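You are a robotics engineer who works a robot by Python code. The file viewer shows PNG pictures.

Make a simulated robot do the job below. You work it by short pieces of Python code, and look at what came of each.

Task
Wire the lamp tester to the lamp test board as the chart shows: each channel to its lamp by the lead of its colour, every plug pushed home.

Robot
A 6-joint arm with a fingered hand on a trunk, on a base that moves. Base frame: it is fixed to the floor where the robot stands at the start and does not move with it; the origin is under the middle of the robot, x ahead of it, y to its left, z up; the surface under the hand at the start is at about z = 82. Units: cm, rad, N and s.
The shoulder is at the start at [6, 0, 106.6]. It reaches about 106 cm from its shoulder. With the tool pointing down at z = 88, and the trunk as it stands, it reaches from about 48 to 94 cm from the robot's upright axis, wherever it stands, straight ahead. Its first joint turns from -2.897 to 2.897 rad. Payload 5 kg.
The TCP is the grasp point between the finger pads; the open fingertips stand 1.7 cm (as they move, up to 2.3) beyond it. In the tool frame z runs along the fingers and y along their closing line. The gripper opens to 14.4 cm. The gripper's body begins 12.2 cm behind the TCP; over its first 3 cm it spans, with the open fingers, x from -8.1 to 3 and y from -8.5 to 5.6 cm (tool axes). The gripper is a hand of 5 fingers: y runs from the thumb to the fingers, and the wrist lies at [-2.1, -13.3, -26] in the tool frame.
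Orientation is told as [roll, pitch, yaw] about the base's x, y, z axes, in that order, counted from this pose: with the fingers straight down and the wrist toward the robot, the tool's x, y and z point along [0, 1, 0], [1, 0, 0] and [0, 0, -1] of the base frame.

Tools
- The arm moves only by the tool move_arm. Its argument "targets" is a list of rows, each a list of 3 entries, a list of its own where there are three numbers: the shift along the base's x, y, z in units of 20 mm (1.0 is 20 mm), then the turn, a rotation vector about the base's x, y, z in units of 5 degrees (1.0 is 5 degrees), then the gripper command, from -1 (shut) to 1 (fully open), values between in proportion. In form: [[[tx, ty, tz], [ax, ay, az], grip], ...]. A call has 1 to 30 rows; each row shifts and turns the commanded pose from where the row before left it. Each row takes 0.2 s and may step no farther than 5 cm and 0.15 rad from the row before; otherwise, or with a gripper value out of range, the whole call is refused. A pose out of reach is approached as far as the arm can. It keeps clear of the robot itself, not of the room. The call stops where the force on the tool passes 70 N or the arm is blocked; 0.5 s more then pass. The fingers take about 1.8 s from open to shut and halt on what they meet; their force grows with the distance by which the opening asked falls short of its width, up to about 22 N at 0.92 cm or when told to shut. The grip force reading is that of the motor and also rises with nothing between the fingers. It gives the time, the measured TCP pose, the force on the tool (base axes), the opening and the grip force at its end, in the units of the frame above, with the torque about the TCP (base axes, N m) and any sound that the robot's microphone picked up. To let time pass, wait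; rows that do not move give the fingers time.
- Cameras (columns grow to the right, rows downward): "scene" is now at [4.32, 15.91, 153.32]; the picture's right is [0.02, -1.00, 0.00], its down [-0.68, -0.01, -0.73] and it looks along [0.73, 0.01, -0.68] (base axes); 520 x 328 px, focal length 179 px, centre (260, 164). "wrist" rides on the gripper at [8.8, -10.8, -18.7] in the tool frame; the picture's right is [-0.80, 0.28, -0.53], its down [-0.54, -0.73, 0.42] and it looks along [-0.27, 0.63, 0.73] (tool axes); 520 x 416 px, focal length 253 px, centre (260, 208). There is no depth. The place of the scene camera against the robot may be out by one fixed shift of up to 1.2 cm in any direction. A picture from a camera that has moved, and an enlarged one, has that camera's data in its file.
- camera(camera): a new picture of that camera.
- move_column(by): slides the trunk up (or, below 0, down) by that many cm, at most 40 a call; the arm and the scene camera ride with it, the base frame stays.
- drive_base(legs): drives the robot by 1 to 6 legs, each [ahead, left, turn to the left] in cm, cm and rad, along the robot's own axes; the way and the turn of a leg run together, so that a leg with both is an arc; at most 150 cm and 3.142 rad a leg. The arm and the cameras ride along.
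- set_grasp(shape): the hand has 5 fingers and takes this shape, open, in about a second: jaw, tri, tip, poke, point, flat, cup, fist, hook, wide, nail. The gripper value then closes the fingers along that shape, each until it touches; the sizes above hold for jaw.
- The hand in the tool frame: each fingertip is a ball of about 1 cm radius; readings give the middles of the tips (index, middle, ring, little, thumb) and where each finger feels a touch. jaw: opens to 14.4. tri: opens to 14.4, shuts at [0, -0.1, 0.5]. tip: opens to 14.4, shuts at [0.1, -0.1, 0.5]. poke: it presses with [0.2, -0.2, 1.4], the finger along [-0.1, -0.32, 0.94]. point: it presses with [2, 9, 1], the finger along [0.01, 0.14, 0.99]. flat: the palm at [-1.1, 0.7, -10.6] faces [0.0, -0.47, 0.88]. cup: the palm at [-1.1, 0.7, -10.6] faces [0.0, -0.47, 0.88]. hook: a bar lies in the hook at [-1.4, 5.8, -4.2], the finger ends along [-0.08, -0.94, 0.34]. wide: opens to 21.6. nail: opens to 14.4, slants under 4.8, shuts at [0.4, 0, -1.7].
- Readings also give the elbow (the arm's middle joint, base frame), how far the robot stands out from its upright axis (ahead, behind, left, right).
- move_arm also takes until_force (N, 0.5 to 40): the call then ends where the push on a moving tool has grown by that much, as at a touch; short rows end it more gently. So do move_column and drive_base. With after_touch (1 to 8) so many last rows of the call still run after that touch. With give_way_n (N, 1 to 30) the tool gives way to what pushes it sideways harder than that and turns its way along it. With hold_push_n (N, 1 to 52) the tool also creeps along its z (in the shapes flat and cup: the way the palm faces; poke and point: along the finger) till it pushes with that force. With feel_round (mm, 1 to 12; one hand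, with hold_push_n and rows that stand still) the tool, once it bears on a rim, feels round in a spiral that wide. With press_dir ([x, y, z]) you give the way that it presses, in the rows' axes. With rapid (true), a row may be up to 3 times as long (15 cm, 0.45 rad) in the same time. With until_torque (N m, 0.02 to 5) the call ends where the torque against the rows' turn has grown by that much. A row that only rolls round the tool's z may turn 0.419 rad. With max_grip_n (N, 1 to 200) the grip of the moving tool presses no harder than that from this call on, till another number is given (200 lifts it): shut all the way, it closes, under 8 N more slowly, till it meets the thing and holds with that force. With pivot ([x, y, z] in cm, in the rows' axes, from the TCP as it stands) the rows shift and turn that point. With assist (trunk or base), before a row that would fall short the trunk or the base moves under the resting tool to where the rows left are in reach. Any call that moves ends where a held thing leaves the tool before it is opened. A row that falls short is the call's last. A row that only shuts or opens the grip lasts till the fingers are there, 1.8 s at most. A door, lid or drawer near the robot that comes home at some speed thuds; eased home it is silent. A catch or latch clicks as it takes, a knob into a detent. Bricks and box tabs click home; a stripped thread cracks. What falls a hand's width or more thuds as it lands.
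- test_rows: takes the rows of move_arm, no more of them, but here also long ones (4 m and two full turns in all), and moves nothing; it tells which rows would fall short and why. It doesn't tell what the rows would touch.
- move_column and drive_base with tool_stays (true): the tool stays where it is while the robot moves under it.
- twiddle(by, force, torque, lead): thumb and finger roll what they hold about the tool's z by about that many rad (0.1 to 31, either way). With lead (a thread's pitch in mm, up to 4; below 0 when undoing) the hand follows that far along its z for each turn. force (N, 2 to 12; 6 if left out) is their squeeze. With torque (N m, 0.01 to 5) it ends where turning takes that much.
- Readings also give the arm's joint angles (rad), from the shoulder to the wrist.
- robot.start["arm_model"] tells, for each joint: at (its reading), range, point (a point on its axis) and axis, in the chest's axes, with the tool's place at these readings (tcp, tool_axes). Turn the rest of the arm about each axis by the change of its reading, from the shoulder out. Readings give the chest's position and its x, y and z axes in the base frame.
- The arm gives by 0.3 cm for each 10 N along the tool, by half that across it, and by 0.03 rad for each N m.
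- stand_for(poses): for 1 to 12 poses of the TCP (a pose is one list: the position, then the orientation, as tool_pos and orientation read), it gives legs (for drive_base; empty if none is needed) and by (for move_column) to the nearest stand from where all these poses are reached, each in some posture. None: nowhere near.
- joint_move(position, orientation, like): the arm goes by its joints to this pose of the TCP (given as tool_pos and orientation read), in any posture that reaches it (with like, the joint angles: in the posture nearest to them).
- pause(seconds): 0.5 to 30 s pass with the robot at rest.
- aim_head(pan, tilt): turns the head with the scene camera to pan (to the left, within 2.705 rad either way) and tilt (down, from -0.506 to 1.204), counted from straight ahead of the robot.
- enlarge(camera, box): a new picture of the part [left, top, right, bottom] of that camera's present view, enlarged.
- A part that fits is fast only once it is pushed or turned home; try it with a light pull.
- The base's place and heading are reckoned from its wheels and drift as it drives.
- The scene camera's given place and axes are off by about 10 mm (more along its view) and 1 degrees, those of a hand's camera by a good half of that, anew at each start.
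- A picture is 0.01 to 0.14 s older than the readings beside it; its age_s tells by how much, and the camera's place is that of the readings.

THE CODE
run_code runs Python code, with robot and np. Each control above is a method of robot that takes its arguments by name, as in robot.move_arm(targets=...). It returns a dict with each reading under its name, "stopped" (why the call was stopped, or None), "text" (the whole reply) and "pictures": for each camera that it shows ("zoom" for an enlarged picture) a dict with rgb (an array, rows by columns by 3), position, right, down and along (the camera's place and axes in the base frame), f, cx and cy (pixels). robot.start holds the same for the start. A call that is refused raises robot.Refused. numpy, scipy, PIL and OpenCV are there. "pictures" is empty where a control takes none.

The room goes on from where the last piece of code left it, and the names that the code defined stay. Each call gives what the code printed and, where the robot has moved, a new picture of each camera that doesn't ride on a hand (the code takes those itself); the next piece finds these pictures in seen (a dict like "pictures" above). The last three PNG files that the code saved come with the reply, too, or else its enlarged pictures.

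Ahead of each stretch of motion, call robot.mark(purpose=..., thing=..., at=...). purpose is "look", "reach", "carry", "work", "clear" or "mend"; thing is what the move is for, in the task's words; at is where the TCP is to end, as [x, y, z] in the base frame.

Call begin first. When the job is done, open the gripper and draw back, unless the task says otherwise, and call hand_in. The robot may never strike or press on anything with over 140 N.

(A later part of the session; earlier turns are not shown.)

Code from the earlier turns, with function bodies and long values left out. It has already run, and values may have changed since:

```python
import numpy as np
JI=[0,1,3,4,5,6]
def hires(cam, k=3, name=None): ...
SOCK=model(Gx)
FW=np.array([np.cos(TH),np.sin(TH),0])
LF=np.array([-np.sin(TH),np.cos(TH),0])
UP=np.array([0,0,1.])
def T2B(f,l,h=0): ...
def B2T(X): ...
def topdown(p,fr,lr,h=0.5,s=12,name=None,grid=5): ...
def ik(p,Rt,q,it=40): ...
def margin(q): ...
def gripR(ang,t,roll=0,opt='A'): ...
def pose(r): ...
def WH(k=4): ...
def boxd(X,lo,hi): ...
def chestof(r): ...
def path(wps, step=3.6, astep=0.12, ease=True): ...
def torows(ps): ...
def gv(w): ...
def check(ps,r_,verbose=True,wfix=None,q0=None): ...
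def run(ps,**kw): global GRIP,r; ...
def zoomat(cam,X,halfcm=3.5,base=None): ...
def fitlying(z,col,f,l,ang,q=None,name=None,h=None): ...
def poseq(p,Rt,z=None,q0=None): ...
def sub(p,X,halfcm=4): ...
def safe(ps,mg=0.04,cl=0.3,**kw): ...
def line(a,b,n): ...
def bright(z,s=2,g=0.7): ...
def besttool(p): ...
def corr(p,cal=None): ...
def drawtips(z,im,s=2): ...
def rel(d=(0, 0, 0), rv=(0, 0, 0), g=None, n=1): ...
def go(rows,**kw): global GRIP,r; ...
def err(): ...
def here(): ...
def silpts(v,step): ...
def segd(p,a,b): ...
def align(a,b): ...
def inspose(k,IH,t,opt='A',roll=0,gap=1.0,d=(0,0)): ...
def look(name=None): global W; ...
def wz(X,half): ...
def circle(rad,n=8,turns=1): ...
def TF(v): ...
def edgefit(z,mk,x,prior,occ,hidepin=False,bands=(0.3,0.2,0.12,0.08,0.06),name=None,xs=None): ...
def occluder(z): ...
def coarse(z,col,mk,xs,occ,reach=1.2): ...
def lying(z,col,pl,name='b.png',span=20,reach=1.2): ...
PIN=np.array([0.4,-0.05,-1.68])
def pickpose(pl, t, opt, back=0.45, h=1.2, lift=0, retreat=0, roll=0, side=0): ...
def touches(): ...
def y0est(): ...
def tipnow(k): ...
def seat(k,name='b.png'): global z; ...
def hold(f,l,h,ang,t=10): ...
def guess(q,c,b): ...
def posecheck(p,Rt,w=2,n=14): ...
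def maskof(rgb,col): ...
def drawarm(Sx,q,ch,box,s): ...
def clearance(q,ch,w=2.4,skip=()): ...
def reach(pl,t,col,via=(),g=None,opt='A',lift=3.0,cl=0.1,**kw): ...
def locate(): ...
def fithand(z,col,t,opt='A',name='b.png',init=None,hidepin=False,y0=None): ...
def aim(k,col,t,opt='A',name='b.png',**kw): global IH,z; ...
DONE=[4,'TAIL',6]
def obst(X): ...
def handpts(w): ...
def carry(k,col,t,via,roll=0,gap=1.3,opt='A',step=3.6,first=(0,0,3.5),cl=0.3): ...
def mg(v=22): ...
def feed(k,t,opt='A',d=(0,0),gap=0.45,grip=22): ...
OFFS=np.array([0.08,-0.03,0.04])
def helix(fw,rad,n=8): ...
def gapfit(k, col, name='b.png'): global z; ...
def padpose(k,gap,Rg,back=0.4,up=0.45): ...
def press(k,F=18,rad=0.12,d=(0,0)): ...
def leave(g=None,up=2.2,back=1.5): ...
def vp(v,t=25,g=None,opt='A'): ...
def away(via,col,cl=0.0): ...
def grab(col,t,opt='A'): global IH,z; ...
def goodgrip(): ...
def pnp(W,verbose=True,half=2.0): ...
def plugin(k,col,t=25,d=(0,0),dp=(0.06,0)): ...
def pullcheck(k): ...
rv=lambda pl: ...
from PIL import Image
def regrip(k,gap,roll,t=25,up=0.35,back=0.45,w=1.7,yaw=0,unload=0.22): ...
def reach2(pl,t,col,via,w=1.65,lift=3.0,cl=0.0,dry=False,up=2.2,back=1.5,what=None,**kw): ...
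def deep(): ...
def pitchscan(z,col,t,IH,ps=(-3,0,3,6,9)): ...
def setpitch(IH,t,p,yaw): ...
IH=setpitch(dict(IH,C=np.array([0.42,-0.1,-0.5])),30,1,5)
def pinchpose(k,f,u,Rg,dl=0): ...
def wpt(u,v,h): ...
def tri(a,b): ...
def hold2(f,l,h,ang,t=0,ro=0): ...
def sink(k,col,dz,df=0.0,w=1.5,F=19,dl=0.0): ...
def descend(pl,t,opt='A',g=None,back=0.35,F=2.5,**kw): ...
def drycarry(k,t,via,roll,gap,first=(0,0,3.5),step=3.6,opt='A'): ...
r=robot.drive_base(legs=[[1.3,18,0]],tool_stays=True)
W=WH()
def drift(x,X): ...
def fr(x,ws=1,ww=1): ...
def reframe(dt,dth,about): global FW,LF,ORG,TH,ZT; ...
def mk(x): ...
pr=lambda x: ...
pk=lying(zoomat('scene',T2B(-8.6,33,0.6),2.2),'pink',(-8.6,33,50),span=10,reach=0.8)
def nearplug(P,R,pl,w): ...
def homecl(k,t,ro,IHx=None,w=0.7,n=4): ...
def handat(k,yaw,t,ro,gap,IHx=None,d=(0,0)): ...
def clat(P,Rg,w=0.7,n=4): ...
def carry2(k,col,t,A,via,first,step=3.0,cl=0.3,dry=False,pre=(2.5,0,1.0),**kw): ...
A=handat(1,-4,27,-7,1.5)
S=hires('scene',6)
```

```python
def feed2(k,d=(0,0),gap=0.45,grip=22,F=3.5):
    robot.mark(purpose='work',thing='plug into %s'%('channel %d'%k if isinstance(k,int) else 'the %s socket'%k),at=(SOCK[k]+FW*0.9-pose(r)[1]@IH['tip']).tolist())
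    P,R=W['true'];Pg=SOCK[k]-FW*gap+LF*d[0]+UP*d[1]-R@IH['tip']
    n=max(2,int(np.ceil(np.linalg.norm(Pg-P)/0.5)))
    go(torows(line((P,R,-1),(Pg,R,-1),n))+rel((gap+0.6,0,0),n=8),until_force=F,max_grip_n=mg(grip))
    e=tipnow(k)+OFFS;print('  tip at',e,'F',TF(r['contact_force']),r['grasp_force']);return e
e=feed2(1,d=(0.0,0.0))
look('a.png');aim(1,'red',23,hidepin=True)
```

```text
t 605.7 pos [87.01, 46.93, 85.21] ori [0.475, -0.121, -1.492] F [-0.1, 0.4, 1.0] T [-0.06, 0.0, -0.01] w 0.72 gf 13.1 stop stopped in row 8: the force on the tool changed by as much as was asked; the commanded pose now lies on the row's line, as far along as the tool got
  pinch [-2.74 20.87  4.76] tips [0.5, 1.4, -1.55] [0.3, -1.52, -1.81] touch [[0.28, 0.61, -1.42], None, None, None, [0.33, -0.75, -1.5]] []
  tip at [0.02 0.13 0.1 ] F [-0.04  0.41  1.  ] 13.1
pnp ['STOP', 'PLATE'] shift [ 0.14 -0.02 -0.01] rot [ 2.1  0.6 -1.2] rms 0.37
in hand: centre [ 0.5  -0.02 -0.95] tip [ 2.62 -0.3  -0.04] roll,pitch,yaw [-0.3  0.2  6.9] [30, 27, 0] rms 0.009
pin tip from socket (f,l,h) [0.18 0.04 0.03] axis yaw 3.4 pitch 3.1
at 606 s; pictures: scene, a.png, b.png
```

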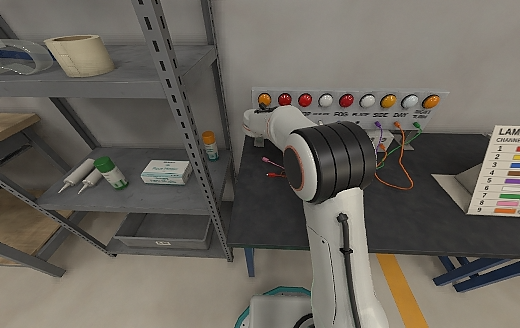

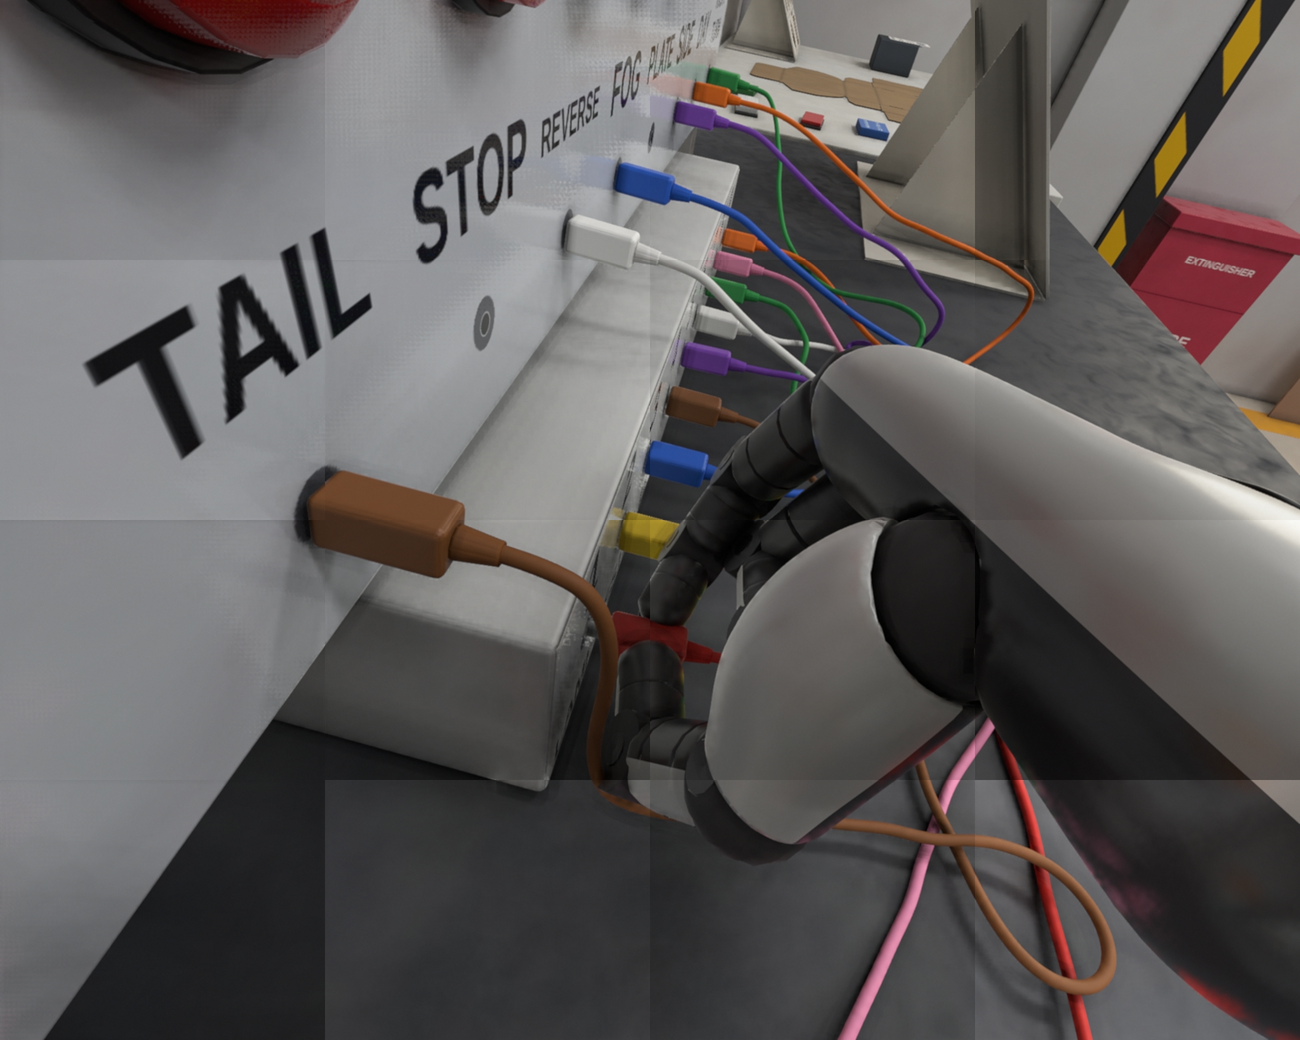

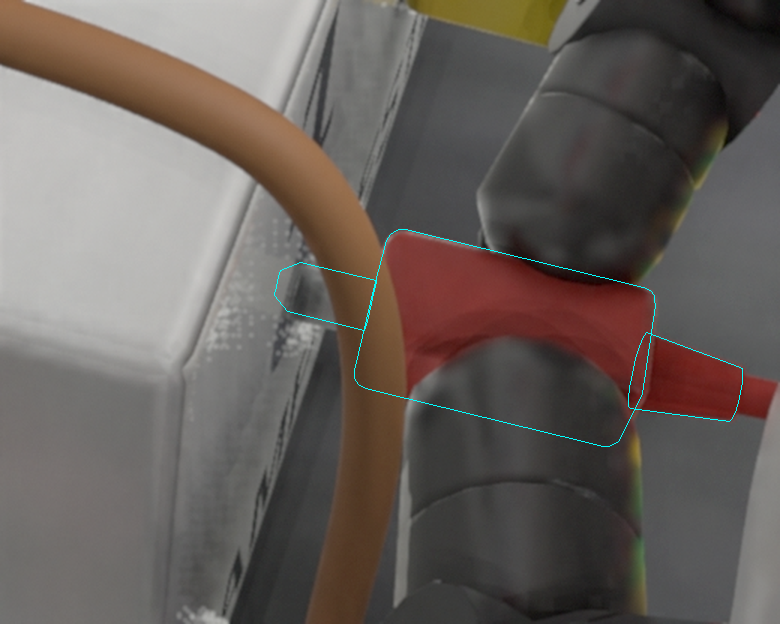

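```python
go(rel((0,0.08,0.03))+rel(n=3),hold_push_n=7,press_dir=FW.tolist(),max_grip_n=mg(22))
print(tipnow(1)+OFFS,r['grasp_force'])
if r['grasp_force']>17:
    s=press(1,18,rad=0.1,d=(0.08,0.0))
    if s: pullcheck(1);DONE.append(1)
    gapfit(1,'red')
Image.fromarray(look()['rgb']).resize((1300,1040),Image.LANCZOS).save('a.png')
print(DONE)
```

```text
t 607.0 pos [87.22, 47.0, 85.32] ori [0.474, -0.123, -1.495] F [-4.6, -1.8, 0.7] T [0.0, -0.08, -0.01] w 0.6 gf 20.5 stop None
  pinch [-2.52 20.92  4.87] tips [0.44, 1.45, -1.53] [0.3, -1.52, -1.81] touch [[0.1, 0.69, -1.2], None, None, None, [0.07, -0.59, -1.29]] ['mean force: [-4.35, -1.53, 0.9]']
[0.24 0.08 0.16] 20.5
t 609.9 pos [87.85, 47.2, 85.19] ori [0.475, -0.123, -1.498] F [-14.5, -4.6, 2.4] T [0.04, -0.21, 0.03] w 0.64 gf 21.4 stop None
  pinch [-1.87 21.02  4.74] tips [0.44, 1.45, -1.53] [-0.05, -1.42, -1.84] touch [[-0.03, 0.67, -1.13], None, None, None, [-0.41, -0.67, -1.32]] ['mean force: [-15.49, -4.16, 1.52]']
  tip at [0.89 0.18 0.03] F [-15.01  -2.45   2.4 ] no snap
pnp ['STOP'] shift [ 0.08 -0.02  0.02] rot [-0.1  0.2  0.1] rms 0.04
  gap 0.48 roll,pitch,yaw [-0.5  0.5  1.8] [34, 31, 0] rms 0.011
pnp ['STOP'] shift [ 0.08 -0.02  0.02] rot [-0.1  0.1  0.1] rms 0.04
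[4, 'TAIL', 6, 7, 'RIGHT', 8, 3, 'REVERSE', 2, 5, 9, 'SIDE', 'FOG', 'DAY']
at 610 s; pictures: scene, b.png, a.png
```

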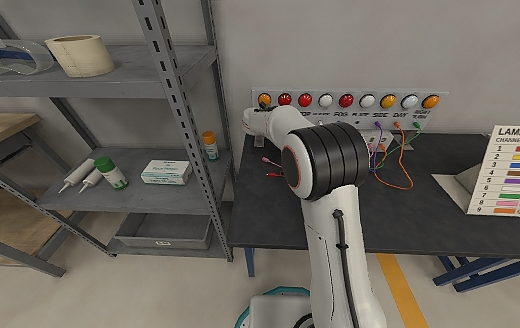

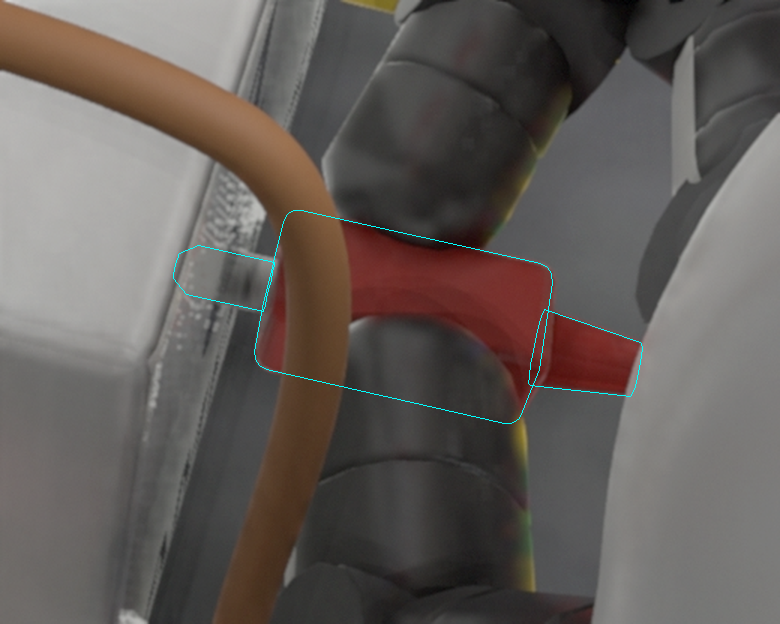

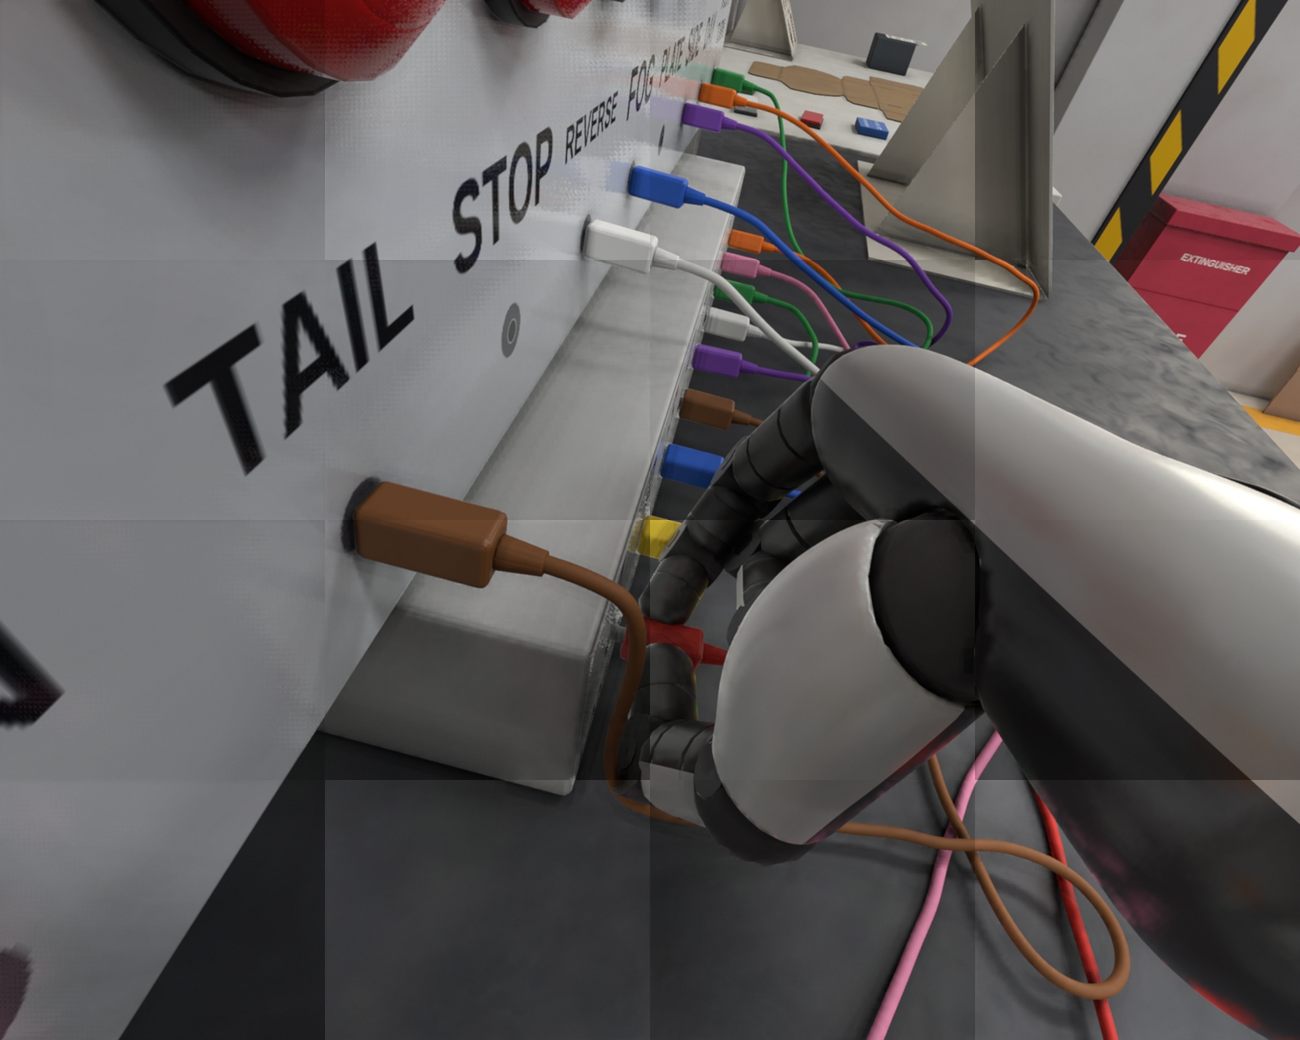

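```python
print(touches(),B2T(SOCK[1]))
P,R=W['true'];print('pinch now',B2T(P+R@PIN)-B2T(SOCK[1]))
for ro,t,up in ((-9,25,0.2),(-9,24,0.12),(-11,25,0.15),(-7,25,0.25)):
    print(ro,t,up);rows=regrip(1,0.48,ro,t=t,up=up,back=0.5,w=1.5)
    Rg=gripR(0,np.radians(t),np.radians(ro));print('    pinch',B2T(padpose(1,0.48,Rg,back=0.5,up=up)+Rg@PIN)-B2T(SOCK[1]))
```

```text
[(0, array([-2.06, 20.24,  4.15])), (4, array([-2.39, 21.59,  3.98]))] [ 0.   20.79  4.28]
pinch now [-1.71  0.13  0.56]
-9 25 0.2
   open [(0.4, 'plug', 'idip'), (0.9, 'plug', 'imid'), (1.7, 'tester', 'imid')]
   shut [(0.6, 'plug', 'idip'), (1.2, 'plug', 'imid'), (1.7, 'tester', 'imid')]
   home [(0.6, 'plug', 'idip'), (1.2, 'plug', 'imid'), (1.2, 'tester', 'imid')]
    pinch [-2.37 -0.02  0.2 ]
-9 24 0.12
   open [(0.3, 'plug', 'idip'), (0.8, 'plug', 'imid'), (1.7, 'tester', 'imid')]
   shut [(0.5, 'plug', 'idip'), (1.2, 'plug', 'imid'), (1.7, 'tester', 'imid')]
   home [(0.5, 'plug', 'idip'), (1.2, 'plug', 'imid'), (1.2, 'tester', 'imid')]
    pinch [-2.37 -0.03  0.12]
-11 25 0.15
   open [(0.5, 'plug', 'idip'), (0.9, 'plug', 'imid'), (1.7, 'tester', 'imid')]
   shut [(0.7, 'plug', 'idip'), (1.3, 'plug', 'imid'), (1.7, 'tester', 'imid')]
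   home [(0.7, 'plug', 'idip'), (1.2, 'tester', 'imid'), (1.2, 'tester', 'tmid')]
    pinch [-2.37 -0.02  0.15]
-7 25 0.25
   open [(0.3, 'plug', 'idip'), (0.8, 'plug', 'imid'), (1.7, 'tester', 'imid')]
   shut [(0.5, 'plug', 'idip'), (1.2, 'plug', 'imid'), (1.7, 'tester', 'imid')]
   home [(0.5, 'plug', 'idip'), (1.2, 'plug', 'imid'), (1.2, 'tester', 'imid')]
    pinch [-2.37 -0.02  0.25]
at 610 s; pictures: none, as the robot has not moved
```

```python
robot.mark(purpose='mend',thing='plug of the red lead in channel 1',at=pose(r)[0].tolist())
rows=regrip(1,0.48,-11,t=25.5,up=0.22,back=0.5,w=1.5)
go(rows)
look();z=wz(SOCK[1]-FW*1.8,3.0);bright(z,1.5).save('a.png')
P,R=W['true'];print('pinch now',B2T(P+R@PIN)-B2T(SOCK[1]),touches())
x,_=gapfit(1,'red')
```

```text
open [(0.5, 'plug', 'idip'), (0.9, 'plug', 'imid'), (1.7, 'tester', 'imid')]
   shut [(0.7, 'plug', 'idip'), (1.3, 'plug', 'imid'), (1.7, 'tester', 'imid')]
   home [(0.7, 'plug', 'idip'), (1.2, 'tester', 'imid'), (1.2, 'tester', 'tmid')]
t 612.0 pos [87.37, 46.74, 85.01] ori [0.44, -0.194, -1.419] F [0.6, 2.1, 1.9] T [-0.14, 0.06, -0.01] w 1.56 gf 0.0 stop None
  pinch [-2.37 20.73  4.55] tips [0.44, 1.89, -1.61] [0.34, -1.86, -1.9] touch [[-0.33, 4.65, -2.02], None, None, None, None] []
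pnp ['STOP', 'PLATE'] shift [0.19 0.08 0.05] rot [-0.1  0.3 -2.3] rms 0.46
pinch now [-2.07  0.06  0.31] [(0, array([-3.15, 16.11,  5.45]))]
pnp ['STOP', 'PLATE'] shift [0.19 0.08 0.05] rot [-0.1  0.3 -2.3] rms 0.46
  gap 0.49 roll,pitch,yaw [ 3. -0. -0.] [43, 32, 0] rms 0.013
at 612 s; pictures: scene, a.png, b.png
```

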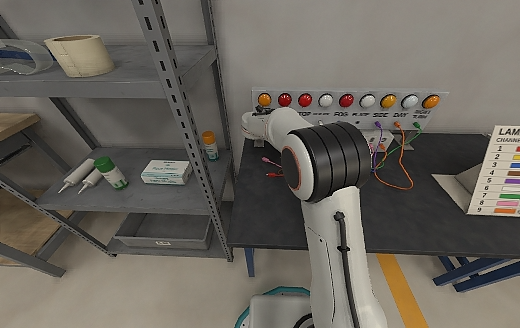

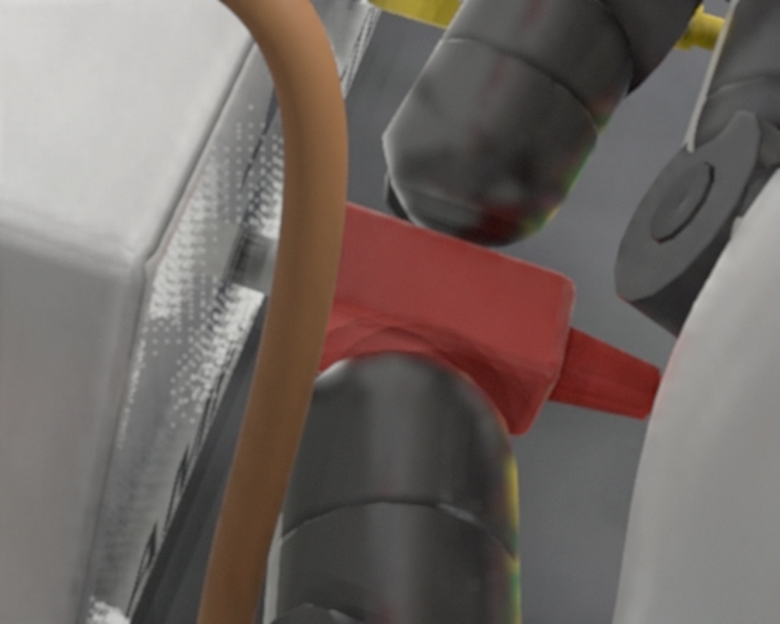

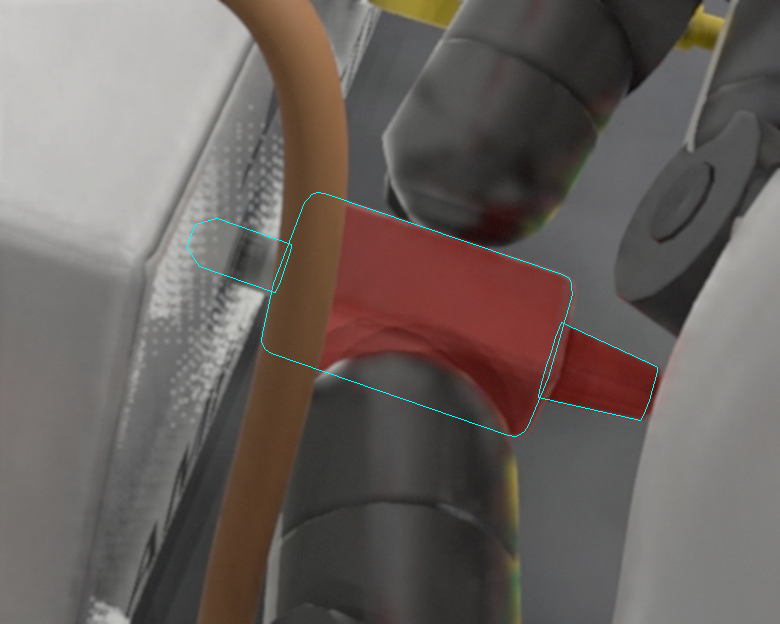

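```python
go(rel((-0.2,0,0.08),g=gv(1.5),n=1)+rel(g=-1,n=3),max_grip_n=mg(22));print(touches(),r['grasp_force'])
robot.mark(purpose='work',thing='plug into channel 1',at=(pose(r)[0]+FW*0.5).tolist())
go(rel(n=3),hold_push_n=8,press_dir=FW.tolist(),max_grip_n=mg(22));print(touches(),r['grasp_force'])
if r['grasp_force']>17:
    s=press(1,19,rad=0.1,d=(0.08,0.0));print(touches())
    if s: pullcheck(1);DONE.append(1)
x,_=gapfit(1,'red');print(DONE)
```

```text
t 613.8 pos [87.22, 46.85, 84.92] ori [0.442, -0.191, -1.42] F [0.3, 0.3, 0.4] T [0.04, 0.02, 0.02] w 0.7 gf 22.4 stop None
  pinch [-2.51 20.85  4.46] tips [0.5, 1.26, -1.55] [0.26, -1.55, -1.82] touch [[0.42, 0.62, -1.75], None, None, None, [0.37, -0.77, -1.74]] ['mean force: [0.3, -0.24, 0.29]']
[(0, array([-2.52, 20.21,  4.66])), (4, array([-2.57, 21.57,  4.37]))] 22.4
t 614.6 pos [87.38, 46.82, 84.84] ori [0.444, -0.19, -1.423] F [-7.7, -2.5, 0.8] T [0.05, -0.13, 0.0] w 0.7 gf 21.0 stop None
  pinch [-2.36 20.8   4.38] tips [0.5, 1.26, -1.55] [0.26, -1.55, -1.82] touch [[0.42, 0.55, -1.69], None, None, None, [0.26, -0.71, -1.66]] ['mean force: [-5.26, -1.17, -0.11]']
[(0, array([-2.34, 20.21,  4.51])), (4, array([-2.48, 21.43,  4.18]))] 21.0
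t 617.4 pos [88.05, 47.12, 85.01] ori [0.447, -0.188, -1.426] F [-18.5, -3.3, -0.1] T [0.07, -0.29, 0.0] w 0.75 gf 21.4 stop None
  pinch [-1.66 20.99  4.55] tips [0.5, 1.26, -1.55] [0.18, -1.5, -1.92] touch [[0.39, 0.56, -1.62], None, None, None, [0.21, -0.7, -1.8]] ['mean force: [-16.92, -3.24, 0.71]', 'heard: snap']
  tip at [ 1.08  0.3  -0.25] F [-18.78  -0.58  -0.1 ] SNAP
[(0, array([-1.64, 20.38,  4.61])), (4, array([-1.88, 21.64,  4.46]))]
t 618.6 pos [87.78, 46.92, 84.89] ori [0.44, -0.189, -1.42] F [4.3, 0.6, -0.5] T [-0.02, 0.07, -0.02] w 0.66 gf 20.9 stop None
  pinch [-1.94 20.84  4.43] tips [0.5, 1.26, -1.55] [0.23, -1.48, -1.78] touch [[0.55, 0.65, -1.6], None, None, None, [0.32, -0.69, -1.79]] ['mean force: [-0.51, 0.0, -0.05]']
  pull [ 4.34 -0.03 -0.5 ] moved [-0.3  -0.16 -0.12]
pnp ['STOP', 'PLATE'] shift [0.14 0.04 0.11] rot [-0.7  0.  -1.9] rms 0.41
  gap 0.08 roll,pitch,yaw [1.7 0.7 1.3] [40, 32, 0] rms 0.008
[4, 'TAIL', 6, 7, 'RIGHT', 8, 3, 'REVERSE', 2, 5, 9, 'SIDE', 'FOG', 'DAY', 1]
at 619 s; pictures: scene, b.png
```

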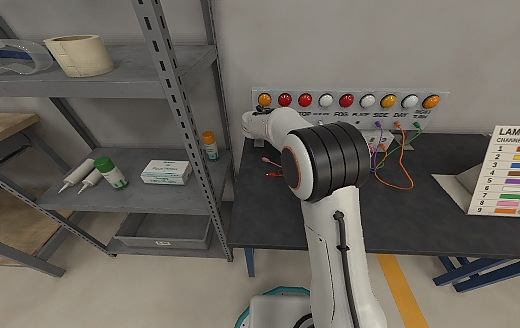

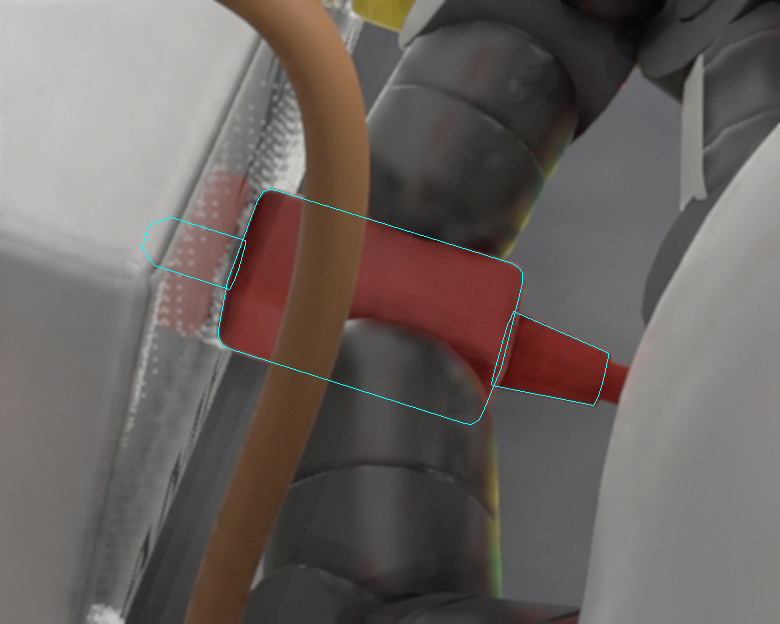

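```python
OFFS[:]=(0.09,-0.02,0.04)
pk=lying(zoomat('scene',T2B(pk[0],pk[1],0.6),2.2),'pink',pk,span=10,reach=1.0)
for via in ([(-9,21,10,5,24,-3),(-13,26,11,25,22,3),(-11,31,8,45,22,3)],):
    for ro in (0,2,4): reach2(pk,23,'pink',via,w=1.5,dry=True,roll=ro,back=1.6,up=2.0)
P,R=pickpose(pk,23,'A',roll=2);H=handpts(1.9)
print({k:B2T(P+R@np.array(v[:3])).round(1).tolist() for k,v in H.items() if k in('idip','ipip','imcp','mpip','rpip','lpip','pe','pe2','pb','cam')})
```

```text
pink lies at [-8.5  33.59] angle 58.8 [113, 26, 26] rms 0.019
rows 14 ik True margin 0.58 maxdq 0.17 min|q6| 0.43 end [-0.26  0.14  1.98 -0.78  0.43  1.39] clear [(0.3, 'plug', 'ttip'), (0.4, 'plug', 'idip'), (0.4, 'plug', 'itip'), (0.6, 'plug', 'mdip')]
rows 14 ik True margin 0.60 maxdq 0.16 min|q6| 0.45 end [-0.25  0.15  1.96 -0.66  0.45  1.28] clear [(0.3, 'plug', 'ttip'), (0.4, 'plug', 'idip'), (0.4, 'plug', 'itip'), (0.6, 'plug', 'mdip')]
rows 14 ik True margin 0.62 maxdq 0.15 min|q6| 0.48 end [-0.24  0.16  1.94 -0.57  0.48  1.17] clear [(0.3, 'plug', 'ttip'), (0.4, 'plug', 'idip'), (0.4, 'plug', 'itip'), (0.6, 'plug', 'mdip')]
{'idip': [-5.4, 30.5, 2.1], 'ipip': [-4.0, 28.6, 4.6], 'imcp': [-5.7, 27.9, 8.3], 'mpip': [-8.1, 29.2, 3.4], 'rpip': [-9.3, 27.2, 2.9], 'lpip': [-11.1, 25.2, 3.3], 'pe': [-11.9, 23.6, 7.0], 'pe2': [-16.5, 25.4, 10.1], 'pb': [-11.2, 26.5, 11.6], 'cam': [-16.9, 39.1, 21.1]}
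at 619 s; pictures: b.png
```

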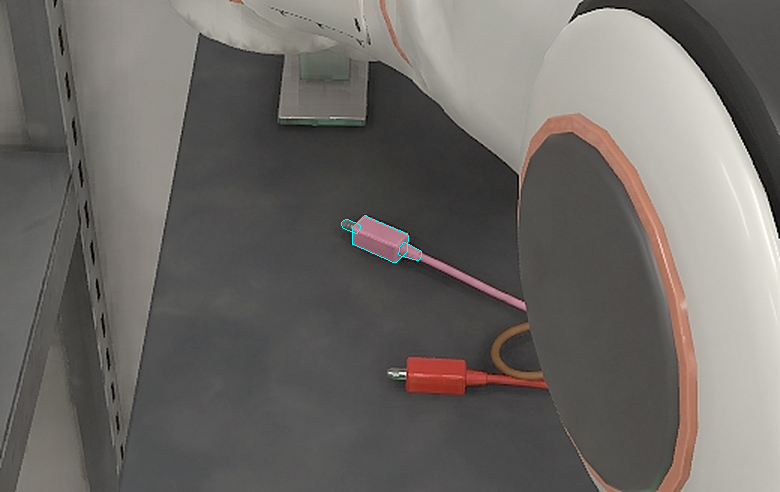

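```python
reach2(pk,23,'pink',[(-9,21,10,5,24,-3),(-13.5,26,11,25,22,3),(-11.5,31.5,8,48,22,3)],w=1.5,roll=2,back=1.6,up=2.0)
pl=lying(zoomat('wrist',T2B(pk[0],pk[1],0.6),4),'pink',pk,span=15,reach=1.5)
S=hires('scene',6);topdown(S,(-42,6),(-30,44),s=16,name='c.png')
```

```text
rows 14 ik True margin 0.60 maxdq 0.14 min|q6| 0.45 end [-0.25  0.15  1.96 -0.66  0.45  1.28] clear [(0.3, 'plug', 'ttip'), (0.4, 'plug', 'idip'), (0.4, 'plug', 'itip'), (0.6, 'plug', 'mdip')]
t 623.3 pos [78.67, 58.51, 84.57] ori [0.405, 0.033, -0.402] F [0.1, -0.2, -1.2] T [0.04, 0.01, -0.02] w 2.0 gf 0.0 stop None
  table frame [-8.92 33.26  2.46] miss [-0.3  -0.24 -0.03] [ 3. -3. -3.] q [-0.244, 0.14, 0.0, 1.976, -0.661, 0.442, 1.279]
pnp ['LEFT', 'STOP'] shift [ 0.15 -0.08  0.09] rot [-0.5 -0.1  0.4] rms 0.19
pink lies at [-8.49 33.63] angle 58.1 [59, 0, 34] rms 0.015
at 623 s; pictures: scene, a.png, b.png, c.png
```

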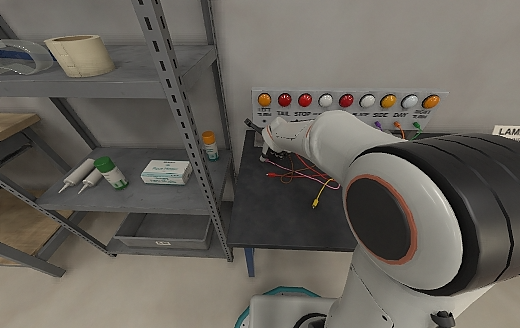

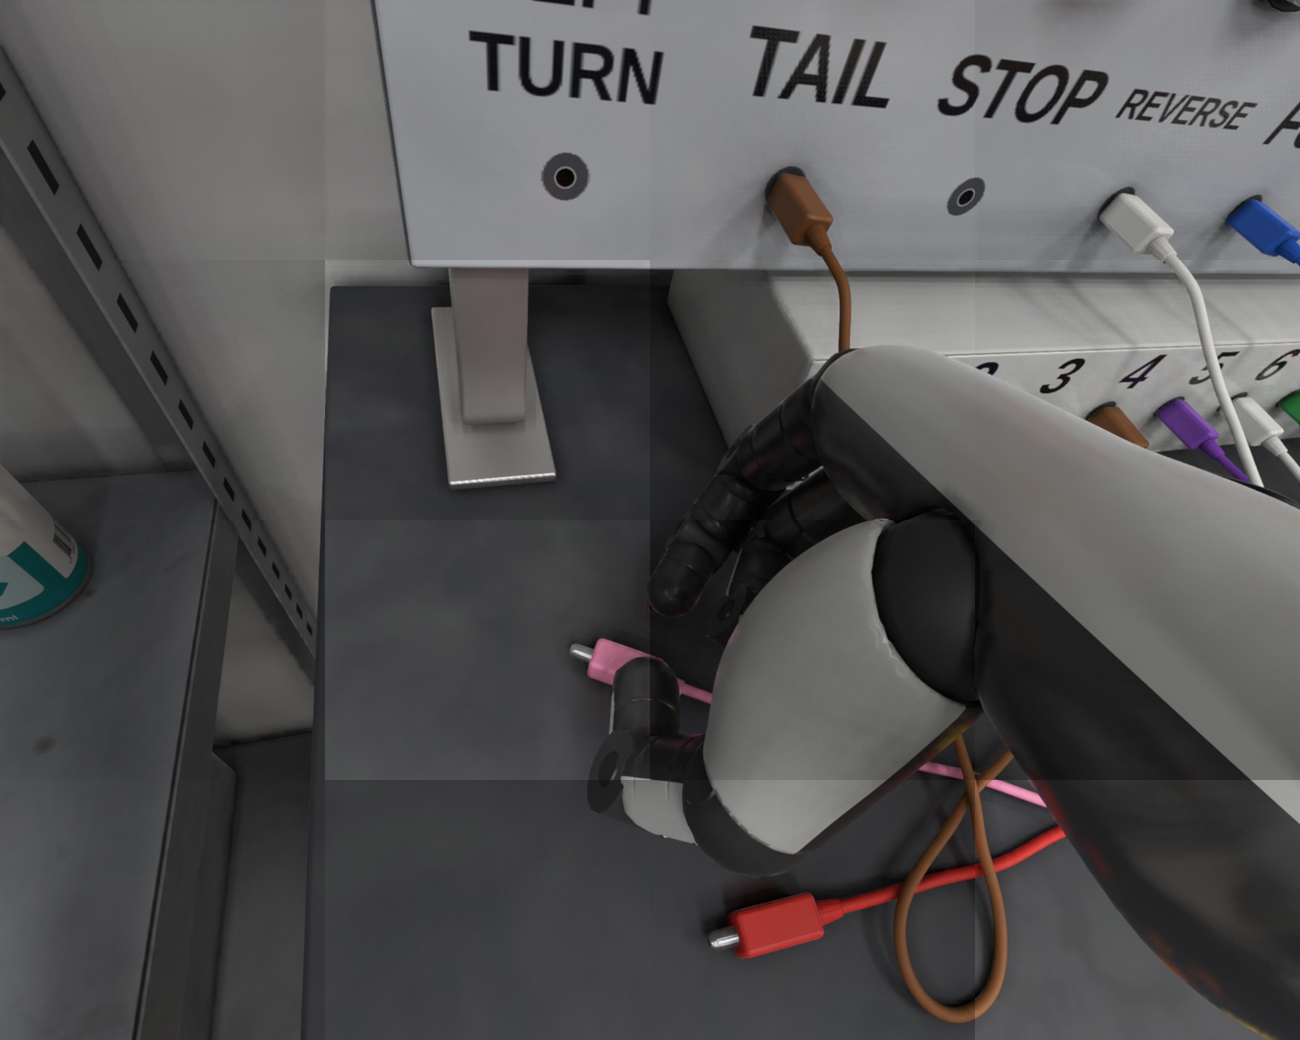

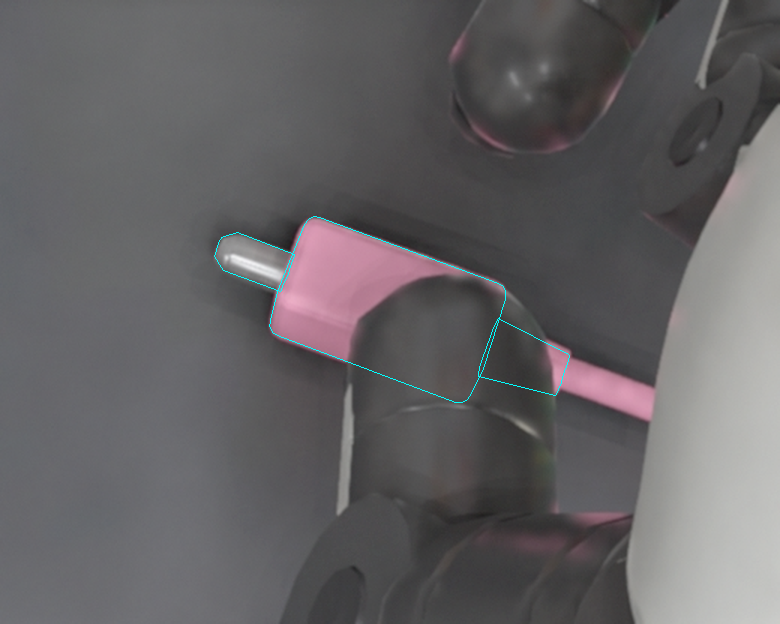

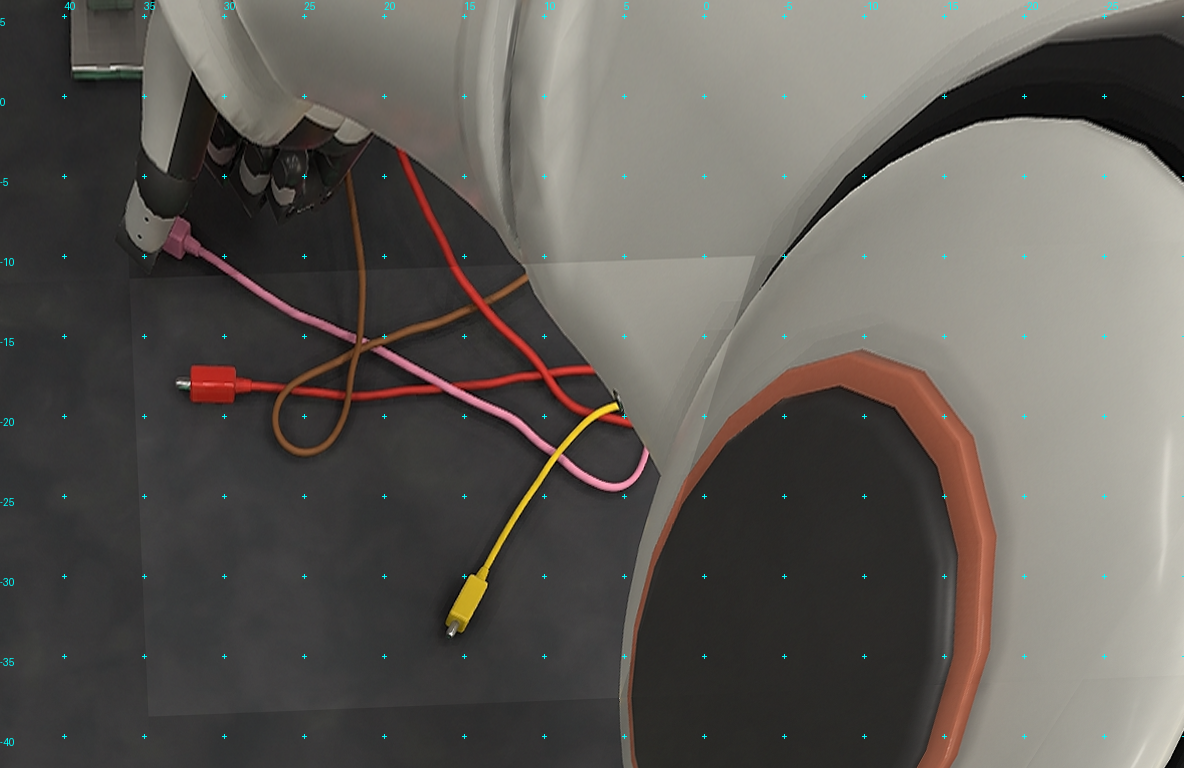

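```python
descend(pl,23,back=0.5,F=4,roll=1,g=gv(1.9));print(deep())
z=zoomat('wrist',pose(r)[0],3.5);bright(z,1.5).save('a.png')
if deep()<1.25:
    grab('pink',23);print(r['gripper_width'],r['grasp_force'])
    A=handat('PLATE',0,23,8,2.3)
    for via in ([(-14,34.5,4.5,60,22,5),(-22,33,5.5,60,20,10),(-28,28,7,55,18,14),(-27,17,13,45,16,16),(-19,2,16.5,25,18,12),(-9,-7,15.8,6,22,9)],):
        carry2('PLATE','pink',23,A,via,(-1.0,0.3,2.2),dry=True,step=3.4)
    print(clat(*handat('PLATE',0,23,8,-0.95)))
```

```text
rows 10 ik True margin 0.56 maxdq 0.08 min|q6| 0.37 end [-0.26  0.2   2.01 -0.87  0.37  1.54] clear [(0.5, 'table', 'idip'), (1.2, 'table', 'rpip'), (1.4, 'table', 'rdip'), (1.5, 'table', 'lpip')]
t 626.0 pos [78.7, 59.04, 81.47] ori [0.398, 0.013, -0.409] F [-0.2, -0.8, 1.4] T [0.03, -0.01, 0.01] w 2.0 gf 0.0 stop stopped in row 10: the force on the tool changed by as much as was asked; the commanded pose now lies on the row's line, as far along as the tool got
  table frame [-8.81 33.78 -0.64] miss [-0.27  0.3   0.52] [-5. -3.  2.] q [-0.264, 0.187, 0.0, 2.011, -0.866, 0.384, 1.525]
  pinch [-8.98 33.56  1.07] touches [(4, array([-10.03,  33.99,  -0.19]))] [0.45, 2.03, -1.59] [0.29, -2.08, -1.84]
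1.066666908712449
t 627.1 pos [78.85, 59.04, 81.41] ori [0.398, 0.013, -0.408] F [0.3, 0.4, -0.4] T [-0.03, 0.01, 0.03] w 1.01 gf 10.2 stop None
  pinch [-8.83 33.53  1.01] tips [0.52, 1.31, -1.69] [0.32, -1.55, -1.89] touch [[0.17, 0.57, -1.37], None, None, None, [0.26, -0.68, -1.45]] ['mean force: [-0.16, -0.21, 1.08]']
  touches [(0, array([-8.36, 33.13,  0.62])), (4, array([-9.39, 33.83,  0.75]))]
in hand: centre [ 0.53 -0.05 -1.19] tip [ 2.63 -0.14 -0.2 ] roll,pitch,yaw [0.6 2.4 2.3] [45, 31, 34] rms 0.020
1.01 10.2
rows 25 ik True margin 0.30 maxdq 0.20 min|q6| 0.39 end [ 0.28  0.48  1.25 -0.81  1.15  1.33] clear [(1.0, 'table', 'idip'), (1.7, 'table', 'rpip'), (1.8, 'table', 'rdip'), (1.9, 'table', 'mdip')]
[(1.1, 'board', 'tip'), (1.2, 'board', 'idip'), (1.8, 'lamp', 'imcp'), (2.0, 'board', 'ipip')]
at 627 s; pictures: scene, a.png, b.png
```

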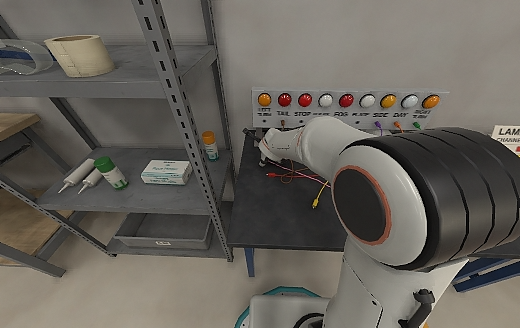

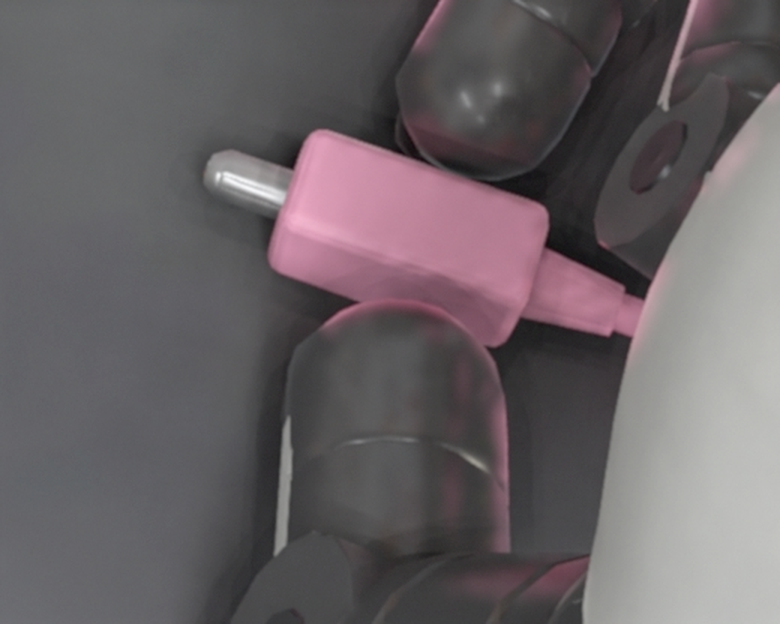

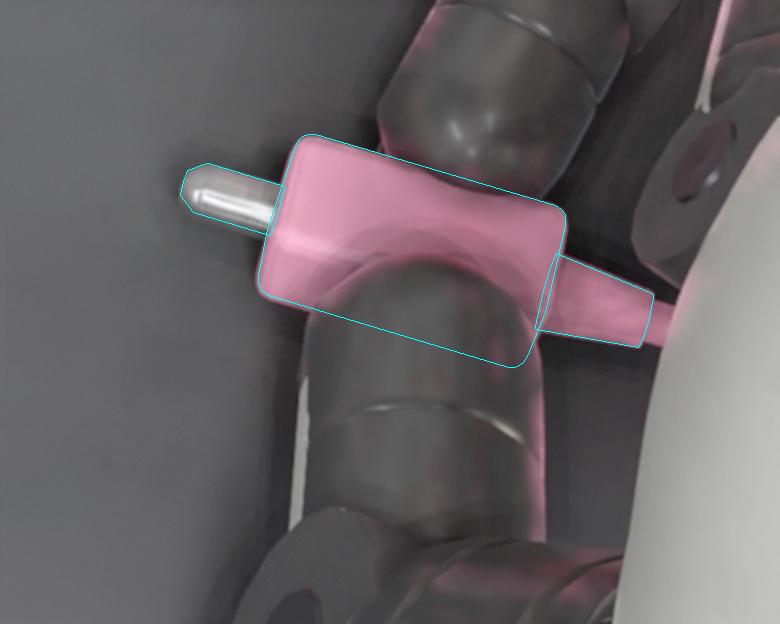

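```python
P,R=pose(r);A=handat('PLATE',0,23,8,2.3)
wp=[(P,R,-1),(P-FW*1.0+LF*0.3+UP*2.2,R,-1)]+[vp(v,g=-1) for v in [(-15,35,4.3,60,22,5),(-23,34.5,5.0,60,20,10),(-29.5,30,6.5,58,18,14),(-29,24,9.5,52,17,15)]]
ps=path(wp,step=3.2);safe(ps,wfix=0.7)
robot.mark(purpose='carry',thing='plug of the pink lead to the PLATE lamp',at=(SOCK['PLATE']+FW*0.9-A[1]@IH['tip']).tolist())
run(ps);look('a.png')
S=hires('scene',6);topdown(S,(-42,6),(-30,44),s=16,name='c.png')
```

```text
rows 11 ik True margin 0.26 maxdq 0.16 min|q6| 0.39 end [-0.08 -0.4   2.24 -0.39  0.99  0.69] clear [(1.0, 'table', 'idip'), (1.7, 'table', 'rpip'), (1.8, 'table', 'rdip'), (1.9, 'table', 'mdip')]
t 630.6 pos [60.15, 46.43, 91.78] ori [0.295, 0.264, -0.52] F [-0.7, 0.3, -0.5] T [0.01, 0.03, -0.01] w 0.72 gf 10.0 stop None
  table frame [-29.    24.     9.67] miss [ 0.01 -0.    0.17] [-0.  3. -2.] q [-0.075, -0.398, 0.0, 2.238, -0.384, 0.993, 0.677]
pnp: no sockets
at 631 s; pictures: scene, a.png, c.png
```

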